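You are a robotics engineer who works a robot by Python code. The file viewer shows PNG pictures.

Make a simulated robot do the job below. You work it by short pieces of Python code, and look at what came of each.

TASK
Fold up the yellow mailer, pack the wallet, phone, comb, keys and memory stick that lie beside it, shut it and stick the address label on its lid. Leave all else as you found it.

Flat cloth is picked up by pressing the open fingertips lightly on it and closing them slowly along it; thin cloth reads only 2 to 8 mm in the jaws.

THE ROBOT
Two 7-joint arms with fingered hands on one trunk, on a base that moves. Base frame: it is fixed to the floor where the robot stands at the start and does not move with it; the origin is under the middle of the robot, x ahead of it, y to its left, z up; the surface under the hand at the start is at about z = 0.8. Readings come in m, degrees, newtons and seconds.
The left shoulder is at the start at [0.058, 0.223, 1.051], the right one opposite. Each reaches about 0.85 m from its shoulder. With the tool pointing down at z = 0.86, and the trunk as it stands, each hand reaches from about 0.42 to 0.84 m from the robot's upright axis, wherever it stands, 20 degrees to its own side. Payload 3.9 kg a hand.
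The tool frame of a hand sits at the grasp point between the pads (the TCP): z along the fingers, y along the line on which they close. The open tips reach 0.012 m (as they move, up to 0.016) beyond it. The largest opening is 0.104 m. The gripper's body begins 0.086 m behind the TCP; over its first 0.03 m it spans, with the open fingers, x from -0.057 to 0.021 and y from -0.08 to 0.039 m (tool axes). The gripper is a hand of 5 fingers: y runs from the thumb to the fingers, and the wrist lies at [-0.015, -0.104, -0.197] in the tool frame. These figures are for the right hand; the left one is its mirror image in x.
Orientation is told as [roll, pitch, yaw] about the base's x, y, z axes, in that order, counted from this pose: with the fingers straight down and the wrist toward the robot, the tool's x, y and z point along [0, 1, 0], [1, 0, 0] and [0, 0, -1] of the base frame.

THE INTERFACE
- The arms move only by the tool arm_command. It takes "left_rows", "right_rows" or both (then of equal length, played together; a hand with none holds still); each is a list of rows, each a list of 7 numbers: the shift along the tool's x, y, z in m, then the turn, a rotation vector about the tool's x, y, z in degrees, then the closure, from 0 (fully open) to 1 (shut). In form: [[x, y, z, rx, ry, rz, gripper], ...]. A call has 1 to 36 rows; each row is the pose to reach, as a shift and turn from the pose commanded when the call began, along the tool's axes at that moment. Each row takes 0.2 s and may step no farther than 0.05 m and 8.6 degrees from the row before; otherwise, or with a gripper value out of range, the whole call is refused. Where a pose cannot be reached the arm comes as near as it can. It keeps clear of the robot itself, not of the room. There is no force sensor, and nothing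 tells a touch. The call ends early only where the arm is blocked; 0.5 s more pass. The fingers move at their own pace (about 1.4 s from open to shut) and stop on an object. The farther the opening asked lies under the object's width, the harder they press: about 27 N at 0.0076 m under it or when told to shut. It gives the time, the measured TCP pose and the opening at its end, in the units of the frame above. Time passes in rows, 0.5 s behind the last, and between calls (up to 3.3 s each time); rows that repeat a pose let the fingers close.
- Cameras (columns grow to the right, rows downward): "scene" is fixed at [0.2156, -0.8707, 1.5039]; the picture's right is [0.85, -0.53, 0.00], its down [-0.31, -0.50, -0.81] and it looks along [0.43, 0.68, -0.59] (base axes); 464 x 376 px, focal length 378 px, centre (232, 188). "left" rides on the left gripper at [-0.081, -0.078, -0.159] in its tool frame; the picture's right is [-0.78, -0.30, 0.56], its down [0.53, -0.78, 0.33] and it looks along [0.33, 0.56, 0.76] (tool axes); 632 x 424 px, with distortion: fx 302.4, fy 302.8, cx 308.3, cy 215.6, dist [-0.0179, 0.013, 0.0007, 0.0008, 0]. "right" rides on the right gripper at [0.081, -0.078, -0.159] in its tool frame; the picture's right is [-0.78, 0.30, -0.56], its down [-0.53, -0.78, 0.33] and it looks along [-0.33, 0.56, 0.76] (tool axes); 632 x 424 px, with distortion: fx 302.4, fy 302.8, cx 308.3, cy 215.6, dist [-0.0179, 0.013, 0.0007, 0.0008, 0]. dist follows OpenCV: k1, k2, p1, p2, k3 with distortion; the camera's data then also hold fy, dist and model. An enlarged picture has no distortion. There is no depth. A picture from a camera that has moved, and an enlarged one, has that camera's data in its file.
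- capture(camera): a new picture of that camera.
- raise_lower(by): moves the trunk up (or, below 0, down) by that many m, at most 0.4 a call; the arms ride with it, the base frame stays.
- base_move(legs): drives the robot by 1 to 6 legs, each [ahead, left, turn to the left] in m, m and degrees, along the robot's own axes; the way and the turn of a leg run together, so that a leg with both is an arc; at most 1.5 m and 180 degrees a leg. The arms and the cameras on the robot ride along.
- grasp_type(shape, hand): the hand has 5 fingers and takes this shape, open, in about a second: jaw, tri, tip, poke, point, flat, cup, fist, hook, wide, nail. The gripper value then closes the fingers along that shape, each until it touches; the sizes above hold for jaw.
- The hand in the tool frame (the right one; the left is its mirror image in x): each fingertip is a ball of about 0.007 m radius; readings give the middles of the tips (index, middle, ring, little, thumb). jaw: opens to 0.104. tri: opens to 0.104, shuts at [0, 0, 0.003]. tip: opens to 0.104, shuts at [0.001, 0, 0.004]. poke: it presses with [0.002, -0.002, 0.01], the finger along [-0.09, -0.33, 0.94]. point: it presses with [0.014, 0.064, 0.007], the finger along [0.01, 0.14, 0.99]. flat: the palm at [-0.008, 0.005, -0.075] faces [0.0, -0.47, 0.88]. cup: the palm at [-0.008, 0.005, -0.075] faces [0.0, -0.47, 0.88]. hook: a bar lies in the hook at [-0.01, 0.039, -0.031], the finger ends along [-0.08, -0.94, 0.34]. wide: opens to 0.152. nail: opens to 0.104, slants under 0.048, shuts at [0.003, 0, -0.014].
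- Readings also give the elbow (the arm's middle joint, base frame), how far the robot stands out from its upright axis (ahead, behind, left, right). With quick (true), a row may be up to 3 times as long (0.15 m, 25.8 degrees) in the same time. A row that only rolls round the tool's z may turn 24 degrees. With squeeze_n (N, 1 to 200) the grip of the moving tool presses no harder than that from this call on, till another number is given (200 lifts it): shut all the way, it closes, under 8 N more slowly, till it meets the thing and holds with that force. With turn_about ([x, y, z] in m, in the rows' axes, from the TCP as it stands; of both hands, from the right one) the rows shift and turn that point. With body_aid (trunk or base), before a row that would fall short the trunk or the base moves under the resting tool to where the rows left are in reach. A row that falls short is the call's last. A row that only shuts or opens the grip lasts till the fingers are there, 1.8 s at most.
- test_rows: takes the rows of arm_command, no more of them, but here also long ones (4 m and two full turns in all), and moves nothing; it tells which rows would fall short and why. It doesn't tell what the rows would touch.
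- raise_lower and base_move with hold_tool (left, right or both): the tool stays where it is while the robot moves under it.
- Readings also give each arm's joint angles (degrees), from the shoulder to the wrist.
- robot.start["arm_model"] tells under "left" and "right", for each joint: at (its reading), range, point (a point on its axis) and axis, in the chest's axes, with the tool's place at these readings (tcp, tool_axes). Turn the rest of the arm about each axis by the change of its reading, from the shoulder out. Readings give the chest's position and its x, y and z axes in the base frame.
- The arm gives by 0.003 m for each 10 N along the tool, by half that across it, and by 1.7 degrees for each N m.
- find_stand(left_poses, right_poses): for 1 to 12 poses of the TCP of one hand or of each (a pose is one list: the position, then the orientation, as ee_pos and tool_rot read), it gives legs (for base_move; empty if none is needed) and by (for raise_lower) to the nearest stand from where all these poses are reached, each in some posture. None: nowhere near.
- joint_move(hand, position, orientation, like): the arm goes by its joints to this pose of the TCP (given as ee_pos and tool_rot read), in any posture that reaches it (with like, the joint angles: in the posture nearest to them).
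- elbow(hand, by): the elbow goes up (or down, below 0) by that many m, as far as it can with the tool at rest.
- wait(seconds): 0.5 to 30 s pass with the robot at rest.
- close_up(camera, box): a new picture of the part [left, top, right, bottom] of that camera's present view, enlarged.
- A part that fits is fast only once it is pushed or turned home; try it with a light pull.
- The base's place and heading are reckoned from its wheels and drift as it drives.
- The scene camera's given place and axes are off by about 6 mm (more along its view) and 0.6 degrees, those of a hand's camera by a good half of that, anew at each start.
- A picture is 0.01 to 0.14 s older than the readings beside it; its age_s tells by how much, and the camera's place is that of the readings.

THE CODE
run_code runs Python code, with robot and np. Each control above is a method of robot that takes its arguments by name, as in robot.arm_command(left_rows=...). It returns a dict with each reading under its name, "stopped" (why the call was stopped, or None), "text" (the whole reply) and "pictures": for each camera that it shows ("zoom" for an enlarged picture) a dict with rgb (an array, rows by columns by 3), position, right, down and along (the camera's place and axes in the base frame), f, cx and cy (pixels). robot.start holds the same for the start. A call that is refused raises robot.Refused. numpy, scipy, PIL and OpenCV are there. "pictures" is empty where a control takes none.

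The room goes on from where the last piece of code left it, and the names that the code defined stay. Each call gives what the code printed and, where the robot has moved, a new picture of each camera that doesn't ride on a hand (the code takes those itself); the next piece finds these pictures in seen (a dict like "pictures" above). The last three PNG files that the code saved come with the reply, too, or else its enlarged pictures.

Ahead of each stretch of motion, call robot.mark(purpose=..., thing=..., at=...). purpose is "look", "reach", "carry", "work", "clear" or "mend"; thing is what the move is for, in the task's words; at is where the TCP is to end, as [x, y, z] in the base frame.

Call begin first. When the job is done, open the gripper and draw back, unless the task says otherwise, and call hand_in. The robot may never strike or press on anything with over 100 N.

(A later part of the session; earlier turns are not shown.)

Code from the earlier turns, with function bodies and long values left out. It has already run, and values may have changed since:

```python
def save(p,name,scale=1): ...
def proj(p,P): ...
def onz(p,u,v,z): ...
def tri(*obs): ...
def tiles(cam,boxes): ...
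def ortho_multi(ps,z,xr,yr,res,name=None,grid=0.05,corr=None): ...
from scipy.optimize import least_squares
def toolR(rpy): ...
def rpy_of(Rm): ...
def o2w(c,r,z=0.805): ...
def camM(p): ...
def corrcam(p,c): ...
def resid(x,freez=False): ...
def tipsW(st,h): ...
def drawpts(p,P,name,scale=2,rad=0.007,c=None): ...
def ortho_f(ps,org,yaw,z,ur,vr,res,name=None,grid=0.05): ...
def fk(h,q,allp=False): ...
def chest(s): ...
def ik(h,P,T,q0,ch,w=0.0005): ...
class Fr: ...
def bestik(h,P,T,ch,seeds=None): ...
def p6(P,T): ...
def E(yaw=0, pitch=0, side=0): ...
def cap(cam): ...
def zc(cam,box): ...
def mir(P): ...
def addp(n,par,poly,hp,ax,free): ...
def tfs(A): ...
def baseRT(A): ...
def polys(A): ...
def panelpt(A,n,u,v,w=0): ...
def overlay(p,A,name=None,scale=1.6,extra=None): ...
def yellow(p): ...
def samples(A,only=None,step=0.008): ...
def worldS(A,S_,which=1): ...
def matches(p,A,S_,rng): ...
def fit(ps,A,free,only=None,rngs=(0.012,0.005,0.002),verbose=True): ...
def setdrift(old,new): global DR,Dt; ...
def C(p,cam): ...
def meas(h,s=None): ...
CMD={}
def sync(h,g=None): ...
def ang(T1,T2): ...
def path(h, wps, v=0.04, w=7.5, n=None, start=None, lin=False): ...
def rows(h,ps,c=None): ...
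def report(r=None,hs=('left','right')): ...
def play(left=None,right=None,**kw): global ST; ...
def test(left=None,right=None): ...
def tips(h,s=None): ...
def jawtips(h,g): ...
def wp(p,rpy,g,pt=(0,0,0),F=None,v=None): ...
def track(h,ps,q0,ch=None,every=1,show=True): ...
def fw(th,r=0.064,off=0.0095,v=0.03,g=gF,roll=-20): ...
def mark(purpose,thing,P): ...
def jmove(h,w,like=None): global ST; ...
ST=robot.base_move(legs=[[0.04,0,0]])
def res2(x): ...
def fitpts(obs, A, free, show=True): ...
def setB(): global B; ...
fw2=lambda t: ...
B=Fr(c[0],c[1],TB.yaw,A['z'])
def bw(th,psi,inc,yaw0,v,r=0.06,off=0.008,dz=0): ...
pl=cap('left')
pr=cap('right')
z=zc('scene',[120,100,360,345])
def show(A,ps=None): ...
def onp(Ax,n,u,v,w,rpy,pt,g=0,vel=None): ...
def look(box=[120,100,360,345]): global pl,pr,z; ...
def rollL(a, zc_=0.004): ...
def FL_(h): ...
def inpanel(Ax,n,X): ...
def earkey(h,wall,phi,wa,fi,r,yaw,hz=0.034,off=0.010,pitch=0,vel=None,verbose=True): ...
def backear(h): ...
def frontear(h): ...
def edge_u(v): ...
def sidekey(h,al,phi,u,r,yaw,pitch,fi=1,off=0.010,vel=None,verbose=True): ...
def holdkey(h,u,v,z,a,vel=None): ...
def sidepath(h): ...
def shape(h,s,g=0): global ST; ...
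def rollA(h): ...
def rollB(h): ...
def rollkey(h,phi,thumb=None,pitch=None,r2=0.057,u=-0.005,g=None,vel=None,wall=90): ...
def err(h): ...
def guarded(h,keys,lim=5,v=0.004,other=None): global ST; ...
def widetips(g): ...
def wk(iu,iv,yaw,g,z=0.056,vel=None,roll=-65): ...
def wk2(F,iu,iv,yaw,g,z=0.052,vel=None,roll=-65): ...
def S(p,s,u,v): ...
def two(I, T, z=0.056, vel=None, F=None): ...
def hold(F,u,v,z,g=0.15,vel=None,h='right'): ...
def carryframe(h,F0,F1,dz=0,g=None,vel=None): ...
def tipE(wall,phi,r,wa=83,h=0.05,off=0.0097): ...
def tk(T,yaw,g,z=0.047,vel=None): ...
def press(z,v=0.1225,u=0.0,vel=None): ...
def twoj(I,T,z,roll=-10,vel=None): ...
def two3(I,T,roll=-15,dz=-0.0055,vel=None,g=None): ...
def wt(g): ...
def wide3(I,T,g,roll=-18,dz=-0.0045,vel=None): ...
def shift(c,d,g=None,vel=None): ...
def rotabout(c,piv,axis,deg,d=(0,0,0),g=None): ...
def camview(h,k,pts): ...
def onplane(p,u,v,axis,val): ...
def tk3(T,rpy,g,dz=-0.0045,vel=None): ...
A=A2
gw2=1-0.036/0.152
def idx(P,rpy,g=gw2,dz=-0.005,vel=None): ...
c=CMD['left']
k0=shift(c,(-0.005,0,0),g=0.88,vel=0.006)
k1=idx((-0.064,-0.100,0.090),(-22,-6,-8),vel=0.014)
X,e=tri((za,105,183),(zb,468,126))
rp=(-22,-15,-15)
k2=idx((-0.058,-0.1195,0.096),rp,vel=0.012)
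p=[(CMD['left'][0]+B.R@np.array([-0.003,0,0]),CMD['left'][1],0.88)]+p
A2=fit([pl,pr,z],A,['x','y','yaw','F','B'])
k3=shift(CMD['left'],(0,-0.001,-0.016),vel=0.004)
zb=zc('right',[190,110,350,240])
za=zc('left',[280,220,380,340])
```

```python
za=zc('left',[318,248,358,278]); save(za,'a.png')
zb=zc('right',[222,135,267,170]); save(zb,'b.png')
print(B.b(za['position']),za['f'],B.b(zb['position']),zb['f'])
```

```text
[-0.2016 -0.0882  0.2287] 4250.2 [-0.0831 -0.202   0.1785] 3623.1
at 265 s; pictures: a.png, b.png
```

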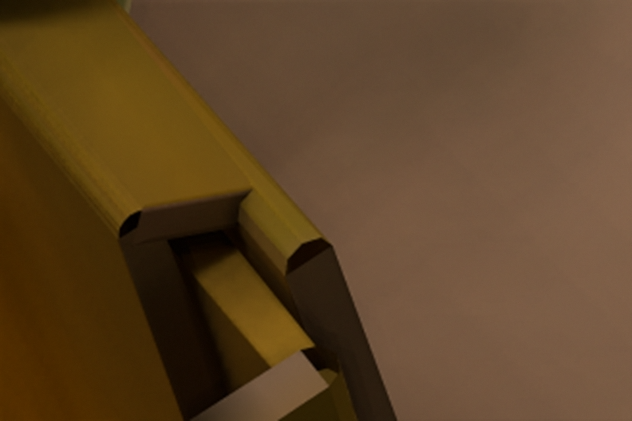

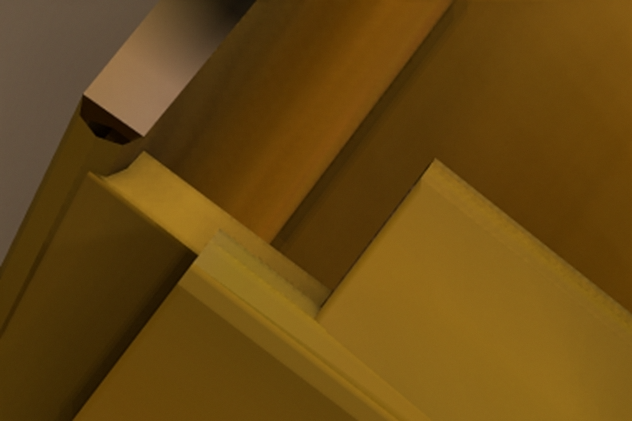

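```python
k4=shift(CMD['left'],(0.0,0.0012,-0.007),vel=0.002)
mark('work','mailer right roll-over rim',k4[0])
r=play(left=path('left',[k4]))
print(B.b(tips('left')))
za=zc('left',[318,248,358,278]); save(za,'a.png')
zb=zc('right',[222,135,267,170]); save(zb,'b.png')
zd=zc('left',[280,220,380,340]); save(zd,'c.png')
```

```text
["left joints allow a turn about the tool's z of: [50.0, -50.0]"]
t 265.9
left box [-0.0799 -0.1072  0.0786] rpy [-23.3 -17.4 -14.9] err mm [-0.1 -0.8 16.3] deg 2.7 gap 0.0377 q [ 24.  19. -59. 124.   8. -62.  51.]
right box [-0.0087 -0.1226  0.0257] rpy [ 0.3 -0.3 93.7] err mm [ 1.8 -1.5  2.2] deg 0.5 gap 0.0097 q [  28.   29.  -29.  102. -112.   85.  133.]
[[-0.0574 -0.122   0.0855]
 [-0.0525 -0.1053  0.0782]
 [-0.0459 -0.0889  0.0759]
 [-0.0411 -0.0718  0.0808]
 [-0.1037 -0.1012  0.0692]]
at 266 s; pictures: scene, a.png, b.png, c.png
```

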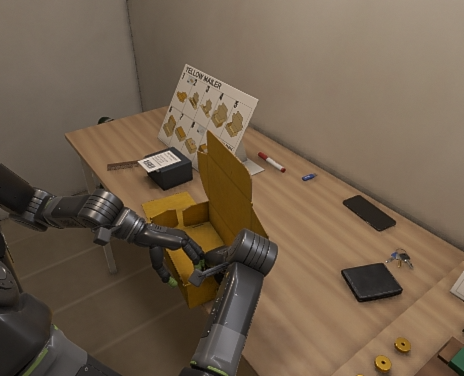

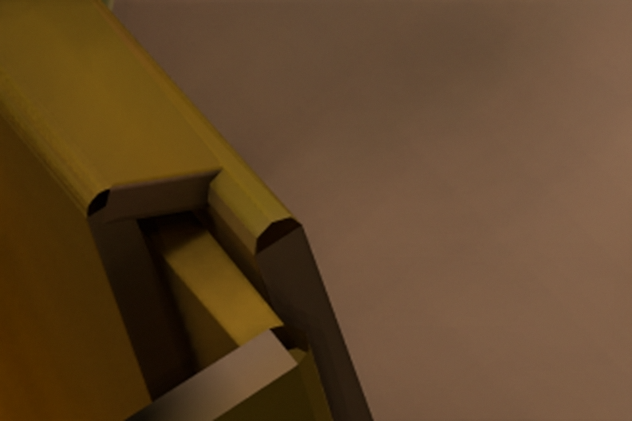

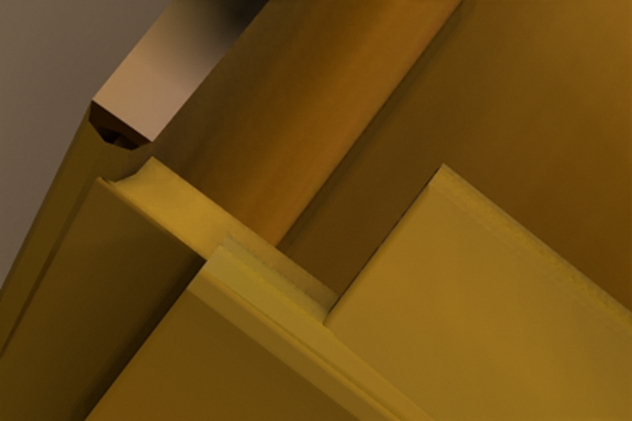

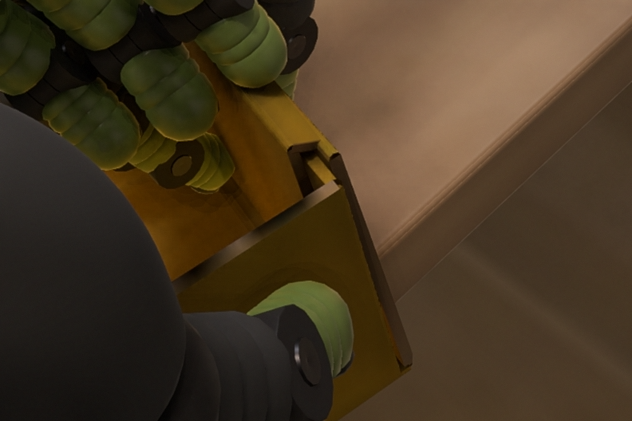

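```python
k=shift(CMD['right'],(0.002,0.0005,0.002),g=0.855,vel=0.002)
mark('work','mailer right roll-over',k[0])
r=play(right=[k[:3],k[:3]])
print(B.b(tips('left'))); print(B.b(tips('right')))
za=zc('left',[318,248,358,278]); save(za,'a.png')
zb=zc('right',[190,110,350,240]); save(zb,'b.png')
zd=zc('left',[280,220,380,340]); save(zd,'c.png')
```

```text
["right joints allow a turn about the tool's z of: [50.0, -210.0]"]
t 266.9
left box [-0.0802 -0.1096  0.0788] rpy [-23.4 -17.5 -14.9] err mm [-0.4 -3.1 16.5] deg 2.8 gap 0.0389 q [ 24.  19. -59. 124.   9. -62.  51.]
right box [-0.0084 -0.1225  0.0272] rpy [ 0.1 -0.3 93.7] err mm [ 0.1 -1.9  1.7] deg 0.4 gap 0.0138 q [  29.   29.  -29.  102. -112.   85.  133.]
[[-0.0571 -0.123   0.0854]
 [-0.0517 -0.1087  0.0783]
 [-0.0461 -0.0913  0.0761]
 [-0.0413 -0.0742  0.081 ]
 [-0.1039 -0.1035  0.0694]]
[[-0.0157 -0.1078  0.022 ]
 [ 0.0021 -0.1065  0.0246]
 [ 0.0188 -0.1076  0.0274]
 [ 0.0324 -0.1065  0.0403]
 [-0.0086 -0.1336  0.0256]]
at 267 s; pictures: scene, a.png, b.png, c.png
```

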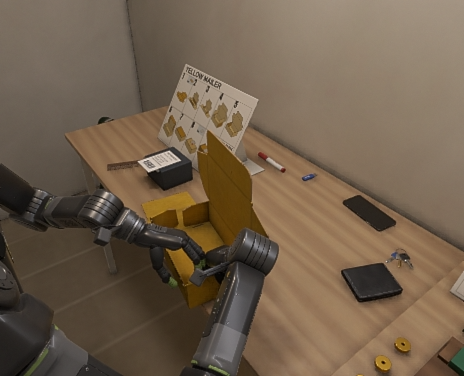

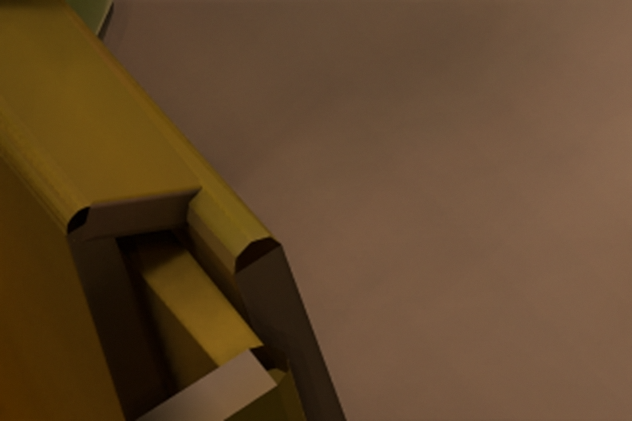

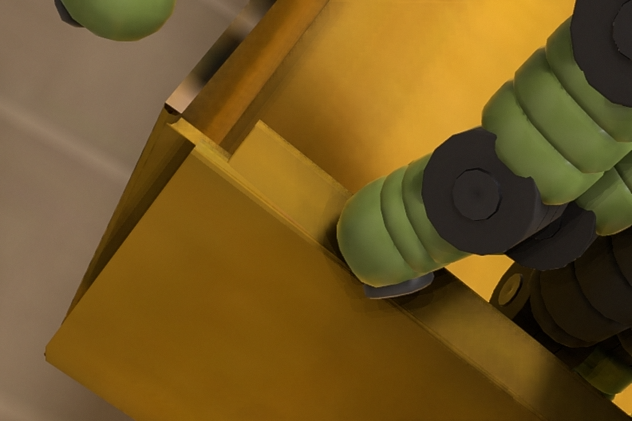

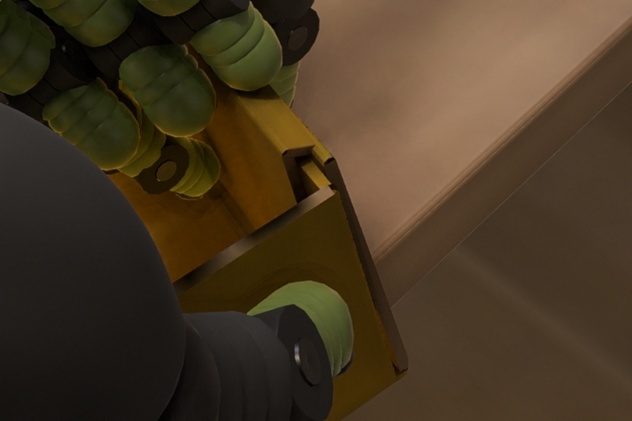

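```python
za=zc('left',[295,250,350,295]); 
from PIL import Image, ImageOps
def enh(p,name,g=1.0):
    a=p['rgb'].astype(float); lo,hi=np.percentile(a,1),np.percentile(a,99.5); a=np.clip((a-lo)/(hi-lo),0,1)**g*255
    Image.fromarray(a.astype(np.uint8)).resize((int(a.shape[1]*1.6),int(a.shape[0]*1.6)),Image.BICUBIC).save(name)
enh(za,'a.png',0.8)
overlay(za,dict(A2,MR=62,IR=118),'b.png',1.6)
```

```text
at 267 s; pictures: a.png, b.png
```

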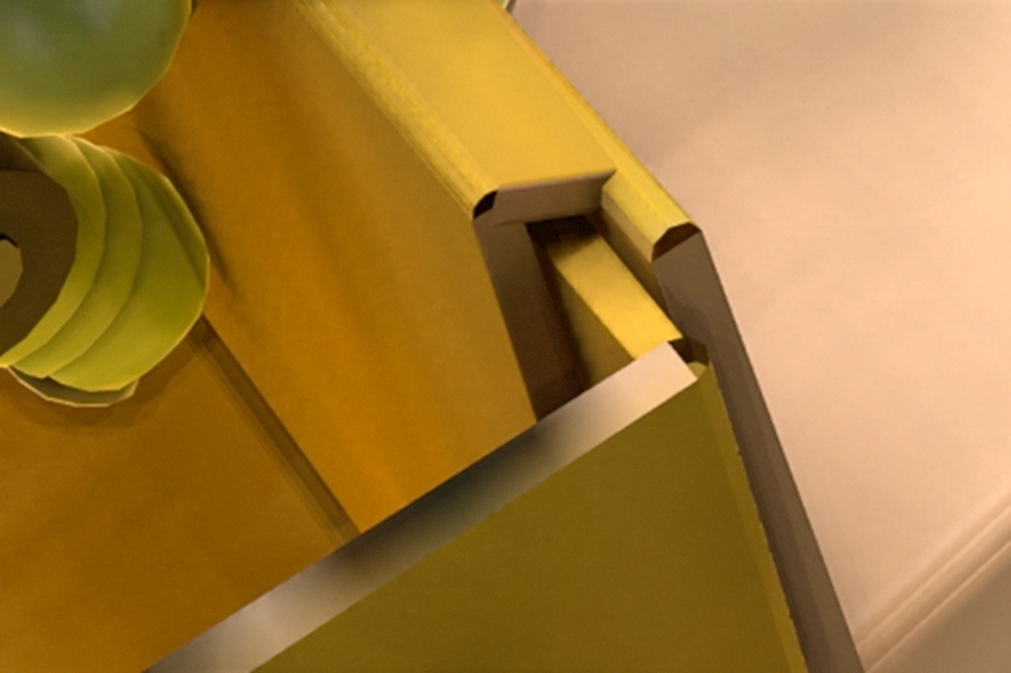

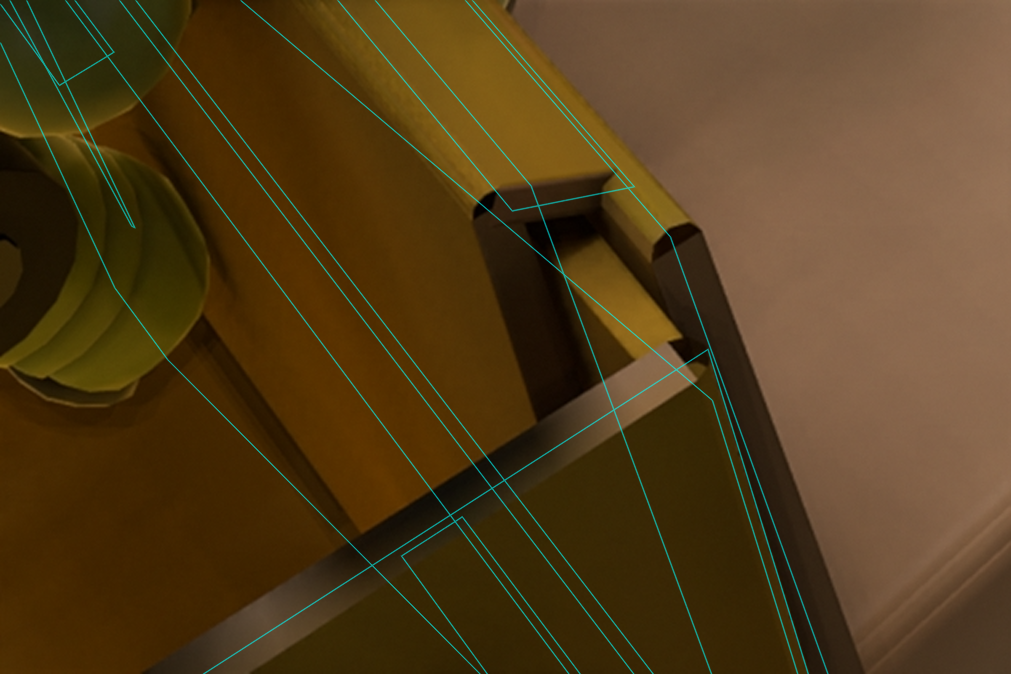

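```python
look(); A3=fit([pl,pr,z],A2,['x','y','yaw','F','B']); A=A3; setB()
for zz in (0.0,0.0015,0.004):
    print(zz,[B.b(onz(za,u/1.6,v/1.6,B.z+zz if hasattr(B,'z') else 0.8036+zz)) for u,v in [(205,318),(360,533)]])
print('side wall top',B.b(onz(za,678/1.6,240/1.6,0.8036+0.0777)))
zd=zc('left',[335,300,385,345]); enh(zd,'a.png',0.8)
ze=zc('scene',[180,265,230,320]); enh(ze,'b.png',0.8)
print(B.b(tips('right')),B.b(tips('left')))
```

```text
{'x': 0.5145, 'y': -0.2708, 'yaw': -6.0352, 'F': 84.2579, 'B': 90.5448} n 194 med mm 0.54
0.0 [array([-0.0009, -0.118 ,  0.    ]), array([-0.0228, -0.118 ,  0.    ])]
0.0015 [array([-0.0022, -0.1179,  0.0015]), array([-0.024 , -0.1178,  0.0015])]
0.004 [array([-0.0044, -0.1175,  0.004 ]), array([-0.026 , -0.1175,  0.004 ])]
side wall top [-0.081  -0.1265  0.0777]
[[-0.0139 -0.1097  0.022 ]
 [ 0.0039 -0.1085  0.0246]
 [ 0.0207 -0.1097  0.0274]
 [ 0.0342 -0.1086  0.0403]
 [-0.0069 -0.1356  0.0256]] [[-0.0553 -0.1248  0.0854]
 [-0.0498 -0.1106  0.0783]
 [-0.0443 -0.0932  0.0761]
 [-0.0394 -0.0761  0.081 ]
 [-0.1021 -0.1053  0.0694]]
at 267 s; pictures: a.png, b.png
```

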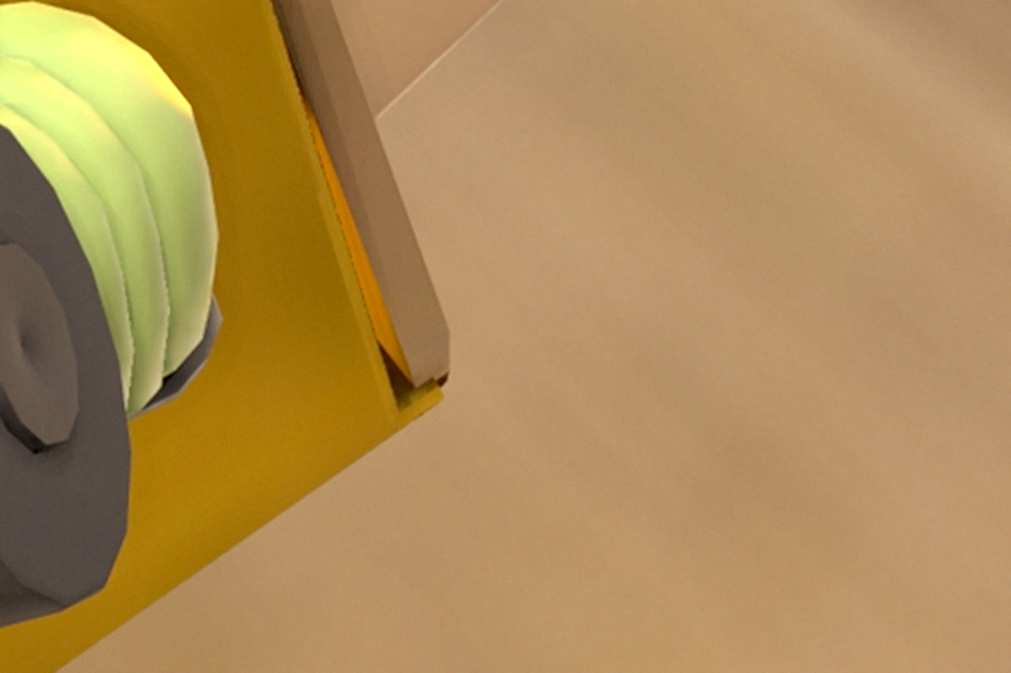

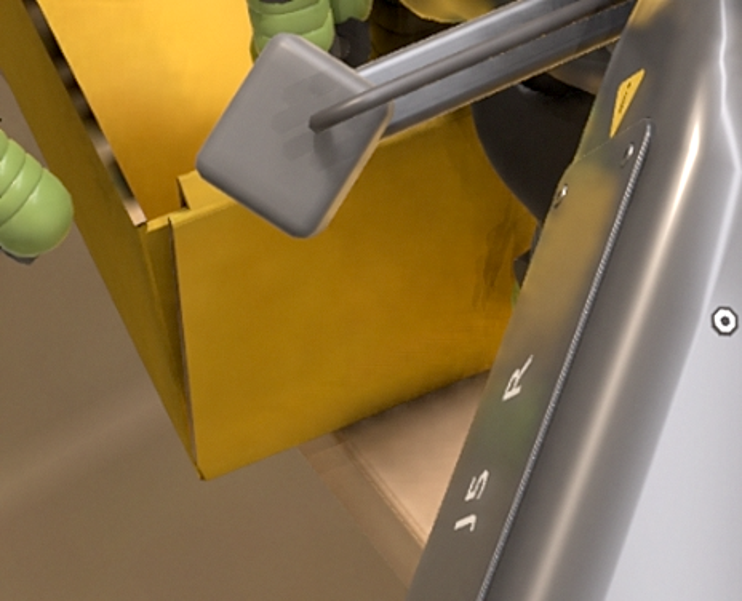

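```python
k=idx((-0.056,-0.1205,0.096),rp,dz=-0.006,vel=0.01)
mark('clear','mailer right roll-over rim',k[0])
r=play(left=path('left',[k]))
print(B.b(tips('left'))); print(B.b(tips('right')))
za=zc('left',[295,255,350,300]); enh(za,'a.png',0.8)
zb=zc('right',[190,110,350,240]); save(zb,'b.png')
zd=zc('right',[310,170,400,260]); enh(zd,'c.png',0.6)
```

```text
["left joints allow a turn about the tool's z of: [60.0, -50.0]"]
t 268.0
left box [-0.0767 -0.1075  0.0906] rpy [-22.7 -15.6 -14.8] err mm [1.  0.1 6.3] deg 0.9 gap 0.0366 q [ 26.  18. -58. 125.  11. -67.  51.]
right box [-0.0055 -0.1231  0.0277] rpy [ 0.  -0.2 93.7] err mm [ 1.1 -0.5  2.2] deg 0.3 gap 0.0146 q [  29.   29.  -29.  102. -112.   85.  134.]
[[-0.0577 -0.1192  0.0948]
 [-0.0494 -0.1055  0.09  ]
 [-0.0429 -0.089   0.0873]
 [-0.038  -0.072   0.0924]
 [-0.1008 -0.1014  0.082 ]]
[[-0.0132 -0.1087  0.0243]
 [ 0.0056 -0.1084  0.0249]
 [ 0.0217 -0.1082  0.0279]
 [ 0.0352 -0.1071  0.0408]
 [-0.005  -0.135   0.0252]]
at 268 s; pictures: scene, a.png, b.png, c.png
```

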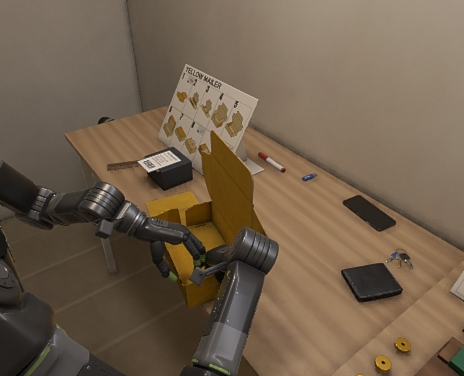

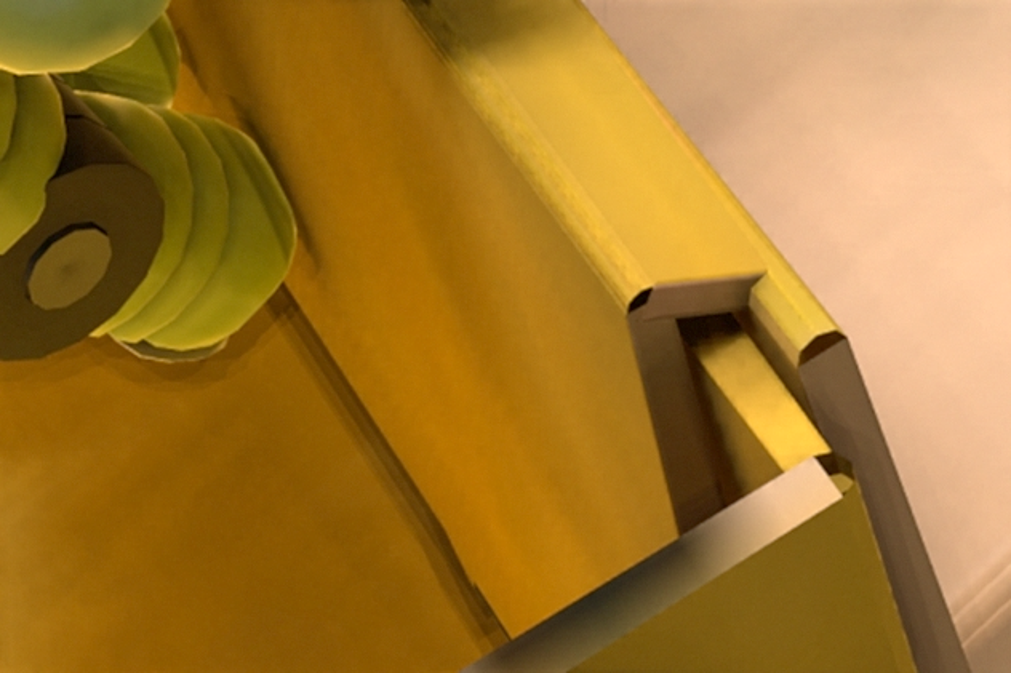

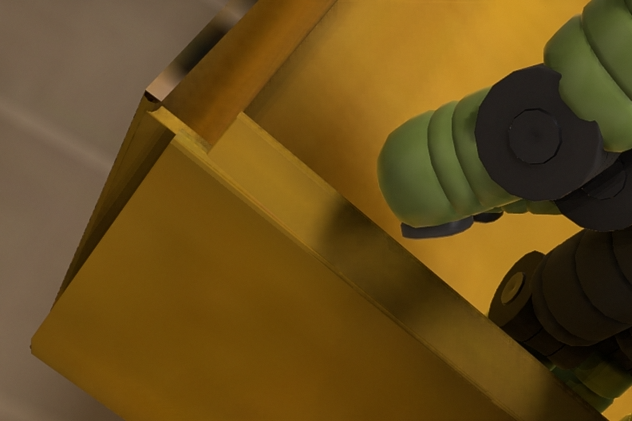

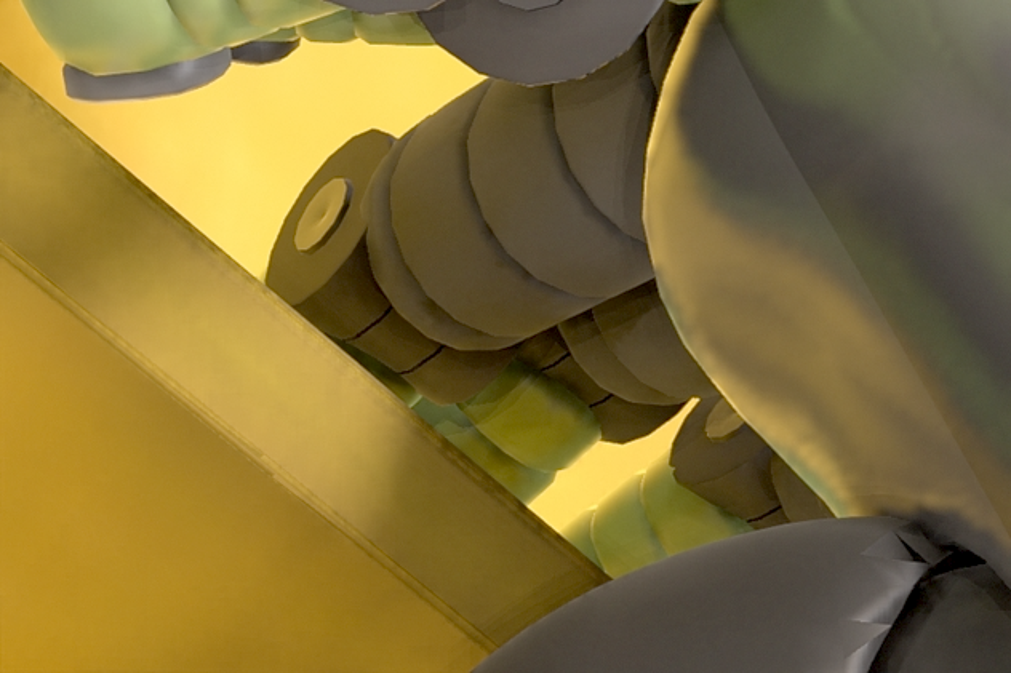

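```python
look(); A3=fit([pl,pr,z],A,['x','y','yaw','F','B']); 
sc=cap('scene')
for uu in (-0.045,0.045):
    X=Fr(A3['x'],A3['y'],A3['yaw'],A3['z']).w((uu,0.287,0)); print(proj(sc,X))
X=Fr(A3['x'],A3['y'],A3['yaw'],A3['z']).w((0.04,0.287,0)); c0=proj(sc,X)
ze=zc('scene',[c0[0]-25,c0[1]-20,c0[0]+25,c0[1]+20]); enh(ze,'a.png',1.0)
overlay(z,A3,'b.png',2)
import os,glob
print(sorted(glob.glob('*.png'))[:50]); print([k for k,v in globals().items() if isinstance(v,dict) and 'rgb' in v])
```

```text
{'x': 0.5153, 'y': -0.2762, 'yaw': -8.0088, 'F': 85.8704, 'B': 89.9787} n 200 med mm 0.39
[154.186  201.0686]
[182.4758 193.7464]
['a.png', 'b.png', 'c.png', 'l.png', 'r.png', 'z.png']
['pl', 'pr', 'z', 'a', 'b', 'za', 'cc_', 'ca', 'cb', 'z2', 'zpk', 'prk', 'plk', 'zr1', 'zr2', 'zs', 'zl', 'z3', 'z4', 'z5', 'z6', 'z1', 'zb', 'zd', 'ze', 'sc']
at 268 s; pictures: a.png, b.png
```

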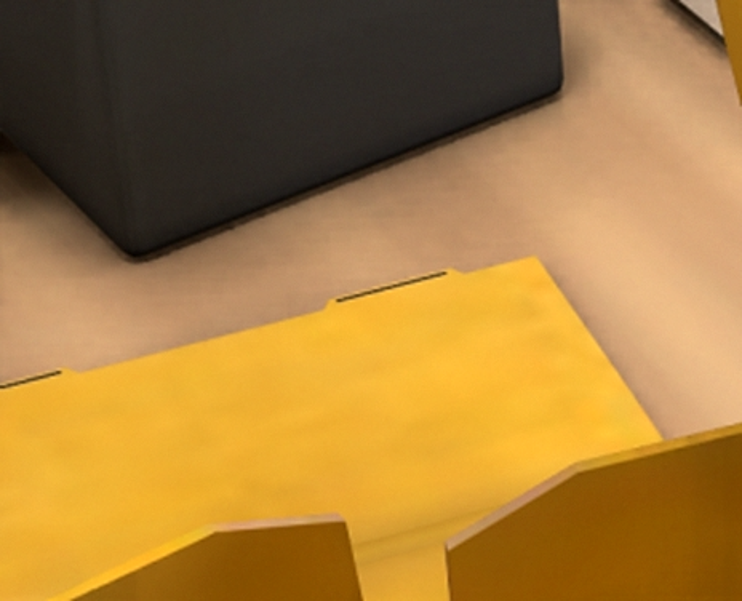

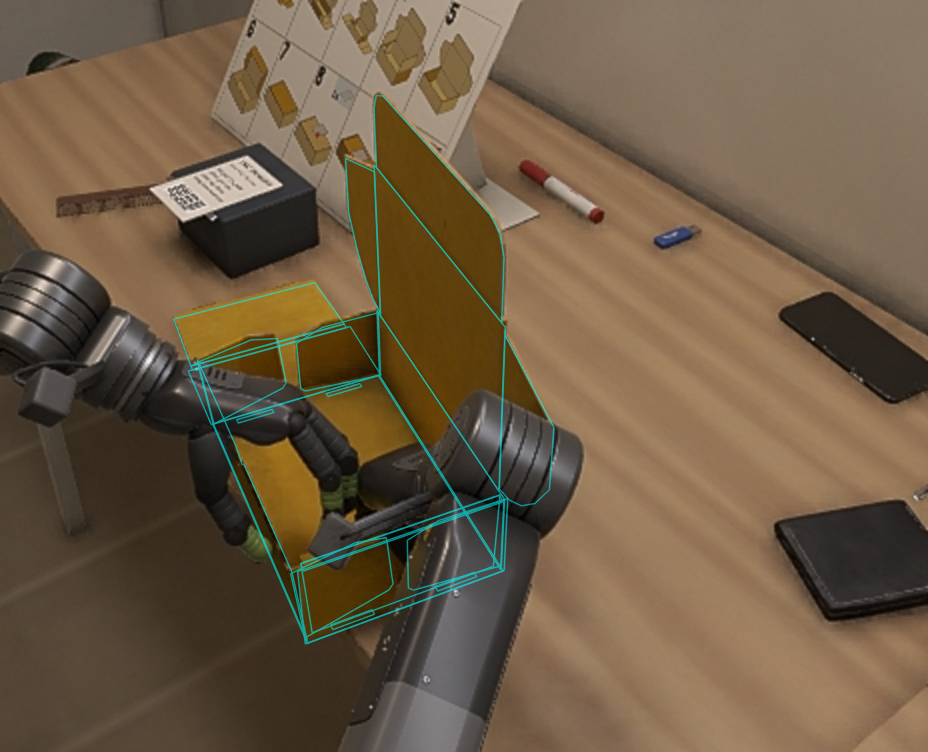

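```python
A=A3; setB()
k=shift(CMD['right'],(0,0.003,0),g=0.79)
mark('clear','mailer right roll-over',k[0])
r=play(right=[k[:3],k[:3]])
print(B.b(tips('right')))
za=zc('left',[295,255,350,300]); enh(za,'a.png',0.8)
zb=zc('right',[190,110,350,240]); save(zb,'b.png')
zd=zc('left',[280,220,380,340]); save(zd,'c.png')
```

```text
["right joints allow a turn about the tool's z of: [50.0, -180.0]"]
t 268.8
left box [-0.0746 -0.105   0.0907] rpy [-22.7 -15.6 -12.8] err mm [ 1.  -0.1  6.4] deg 0.9 gap 0.0386 q [ 26.  18. -58. 125.  11. -67.  51.]
right box [-0.002  -0.1162  0.0266] rpy [ 0.1 -0.2 95.7] err mm [ 1.9 -1.8  1.1] deg 0.3 gap 0.0229 q [  29.   29.  -29.  102. -112.   85.  134.]
[[-0.0096 -0.0982  0.023 ]
 [ 0.0078 -0.0979  0.023 ]
 [ 0.0234 -0.095   0.0264]
 [ 0.0378 -0.0916  0.0398]
 [-0.     -0.1354  0.0233]]
at 269 s; pictures: scene, a.png, b.png, c.png
```

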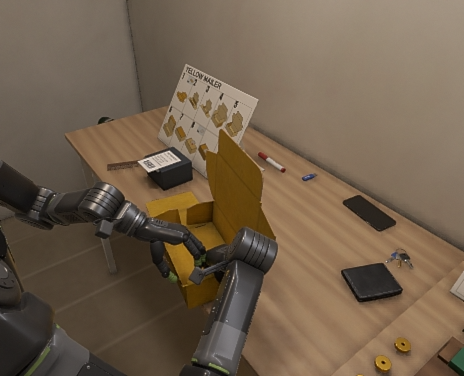

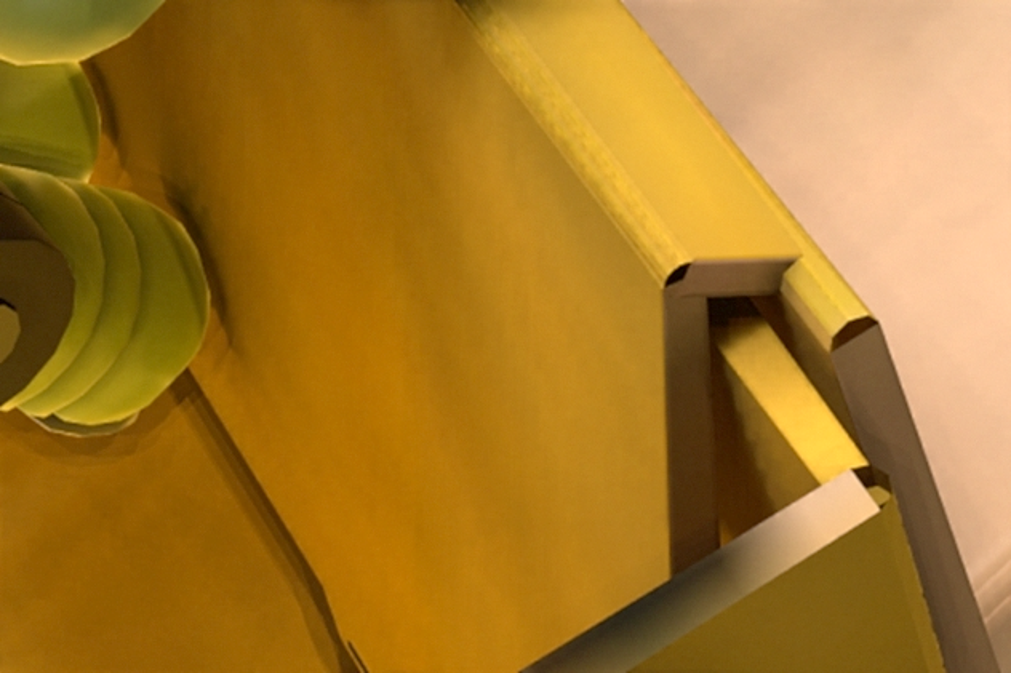

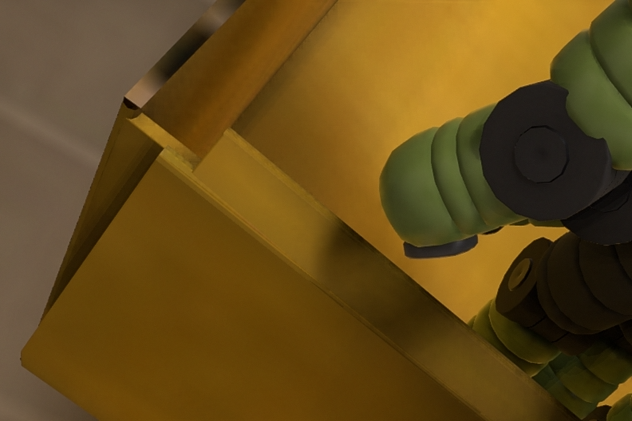

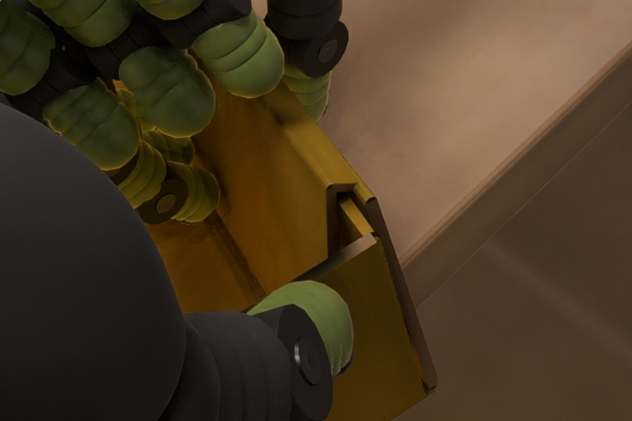

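```python
look(); A3=fit([pl,pr,z],dict(A,B=86),['x','y','yaw','F','B','Lid'],rngs=None) if False else fit([pl,pr,z],dict(A,B=86),['x','y','yaw','F','B'])
A3=fit([pl,pr,z],A3,['x','y','yaw','F','B','SR'])
show(dict(A3,MR=52,IR=118))
```

```text
{'x': 0.5151, 'y': -0.2768, 'yaw': -7.9982, 'F': 84.1354, 'B': 85.694} n 214 med mm 0.53
{'x': 0.5153, 'y': -0.2761, 'yaw': -8.0378, 'F': 84.1728, 'B': 85.6834, 'SR': 88.571} n 216 med mm 0.50
at 269 s; pictures: a.png, b.png, c.png
```

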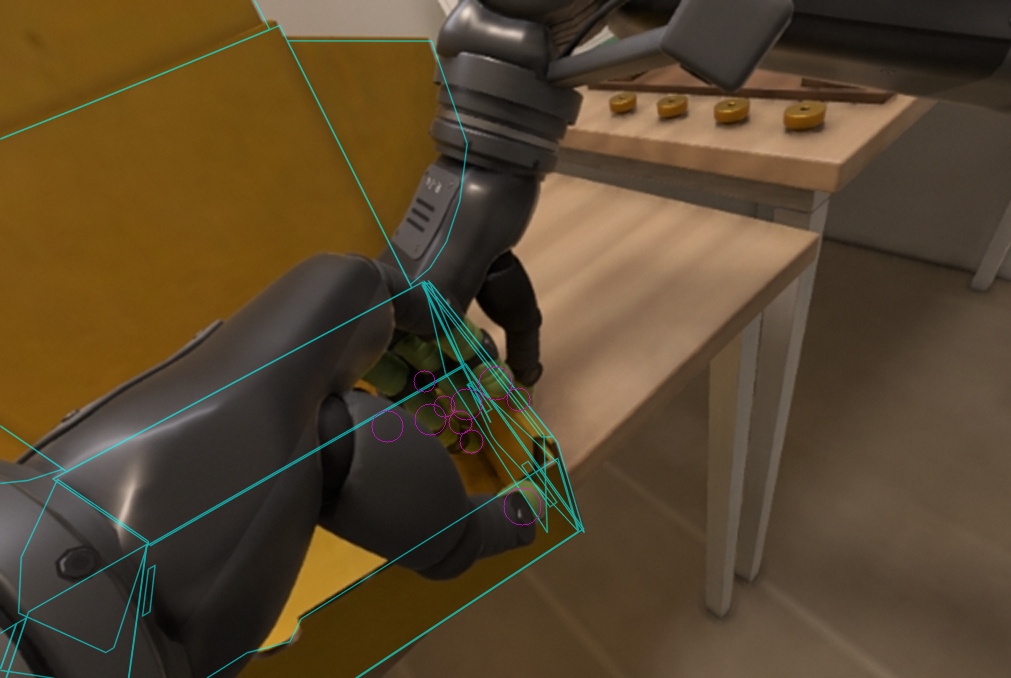

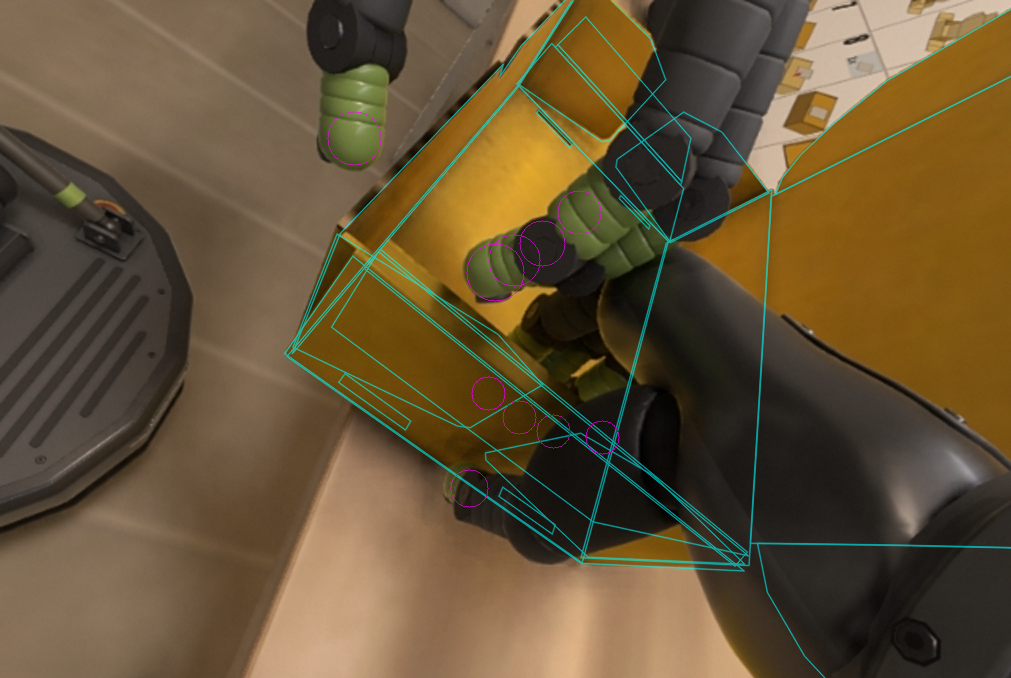

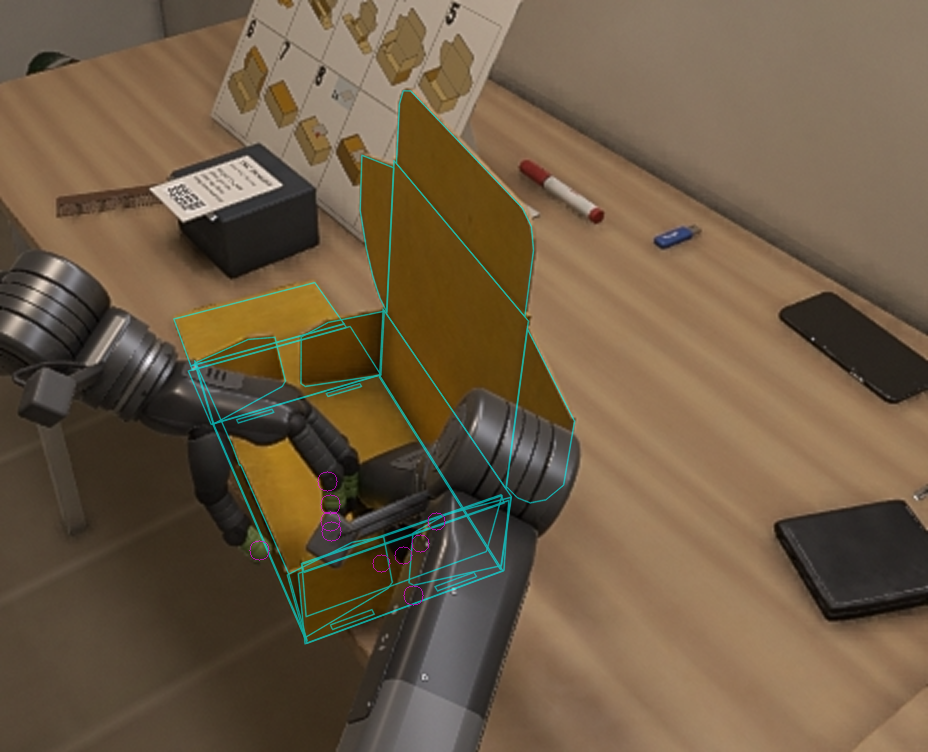

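```python
A=dict(A3,MR=50,IR=115); setB()
zs=zc('scene',[180,170,260,230]); zs=zc('scene',[150,185,230,245]); zr=zc('right',[310,0,430,110])
A4=fit([zs,pr,z],A,['BL','FL'],only=['BL','FL'],rngs=(0.006,0.003,0.0015))
overlay(zs,A4,'a.png'); overlay(zr,A4,'b.png')
```

```text
{'BL': 79.5068, 'FL': 75.2287} n 29 med mm 1.07
at 269 s; pictures: a.png, b.png
```

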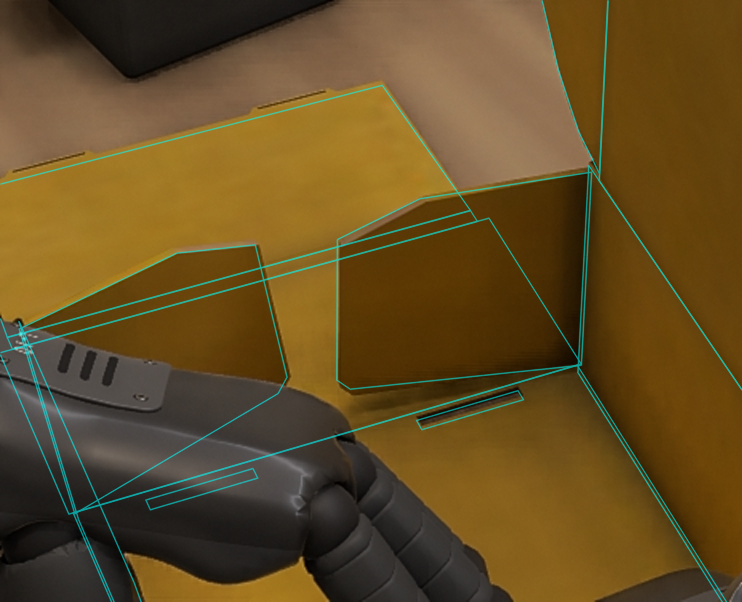

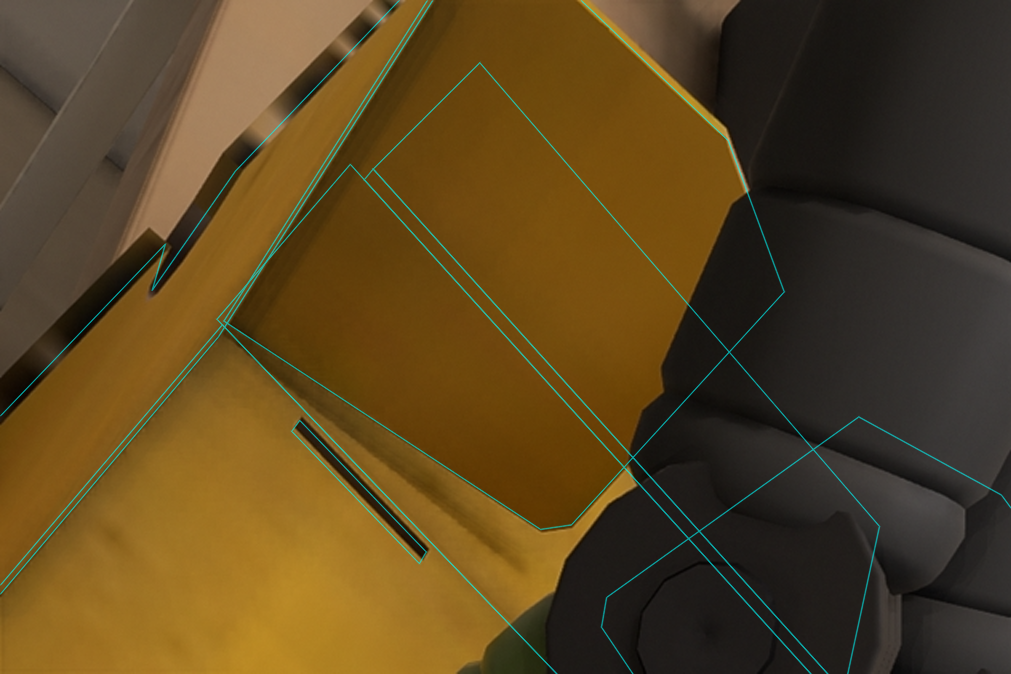

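```python
A=dict(A,BL=A4['BL'],FL=A4['FL'])
def eartop(wall,r=0.043,AA=None):
    AA=AA or A; su=1 if wall=='B' else -1
    return B.b(panelpt(AA,wall+'L',su*(0.1545-0.004*r/0.0505),0.1225+r,0))
def both(I,T,roll=-14,dz=-0.005,vel=None,g=None):
    I=np.array(I,float);T=np.array(T,float); span=np.linalg.norm(I-T)
    gg=float(np.clip(1-(np.sqrt(span**2-0.006**2)-0.014)/0.152,0,1)) if g is None else g; t=widetips(gg); e=(I-T)/span
    f=lambda x:(lambda d:d/np.linalg.norm(d)-e)(toolR((roll,x[0],x[1]))@(t[0]-t[1]))
    s=least_squares(f,[0,0]); print('rpy',roll,np.round(s.x,1),'g %.3f'%gg)
    return wp((I+T)/2+[0,0,dz],(roll,s.x[0],s.x[1]),gg,(t[0]+t[1])/2,v=vel)
I0,T0=eartop('B'),eartop('F'); A90=dict(A,F=90,B=90); I1,T1=eartop('B',AA=A90),eartop('F',AA=A90); print(I0,T0,I1,T1)
up=np.array([0,0,1.])
kh=both(I0+0.013*up,T0+0.013*up,vel=0.03)
c=CMD['left']
ka=wp((-0.068,-0.06,0.104),(-20,-10,-11),0.68,v=0.025)
kb=wp((-0.012,0.085,0.103),(-15,-2,-3),kh[2],v=0.045)
p=path('left',[ka,kb,kh]); test(left=p)
mark('reach','mailer left ears',kh[0])
r=play(left=p)
print(B.b(tips('left')))
look(); zs=zc('scene',[150,185,230,245]); ex=tips('left')
overlay(pl,A,'a.png',extra=ex); overlay(pr,A,'b.png',extra=ex); overlay(zs,A,'c.png',extra=ex)
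```

```text
[0.0418 0.1295 0.0746] [-0.0445  0.1327  0.0755] [0.0363 0.1295 0.0716] [-0.0369  0.1327  0.0716]
rpy -14 [1.5 1.8] g 0.525
8 rows: every row is in reach
left fingertips at the last pose, as now bent (base frame): [[0.558, -0.152, 0.891], [0.56, -0.135, 0.886], [0.562, -0.118, 0.886], [0.566, -0.101, 0.894], [0.508, -0.14, 0.892]]
["left joints allow a turn about the tool's z of: [200.0, -130.0]"]
t 272.0
left box [-0.0013  0.133   0.0898] rpy [-14.7   0.9   1.9] err mm [ 0.1 -1.8  4.4] deg 1.0 gap 0.0731 q [ 36.  37. -39. 114.  41. -76.  43.]
right box [-0.0027 -0.1147  0.0249] rpy [ 0.  -0.1 95.8] err mm [ 1.2 -0.2 -0.6] deg 0.1 gap 0.0209 q [  29.   29.  -29.  102. -113.   85.  134.]
[[ 0.0419  0.1282  0.0866]
 [ 0.0412  0.1443  0.082 ]
 [ 0.0417  0.1612  0.0816]
 [ 0.0407  0.179   0.0911]
 [-0.0447  0.1311  0.0871]]
at 272 s; pictures: scene, a.png, b.png, c.png
```

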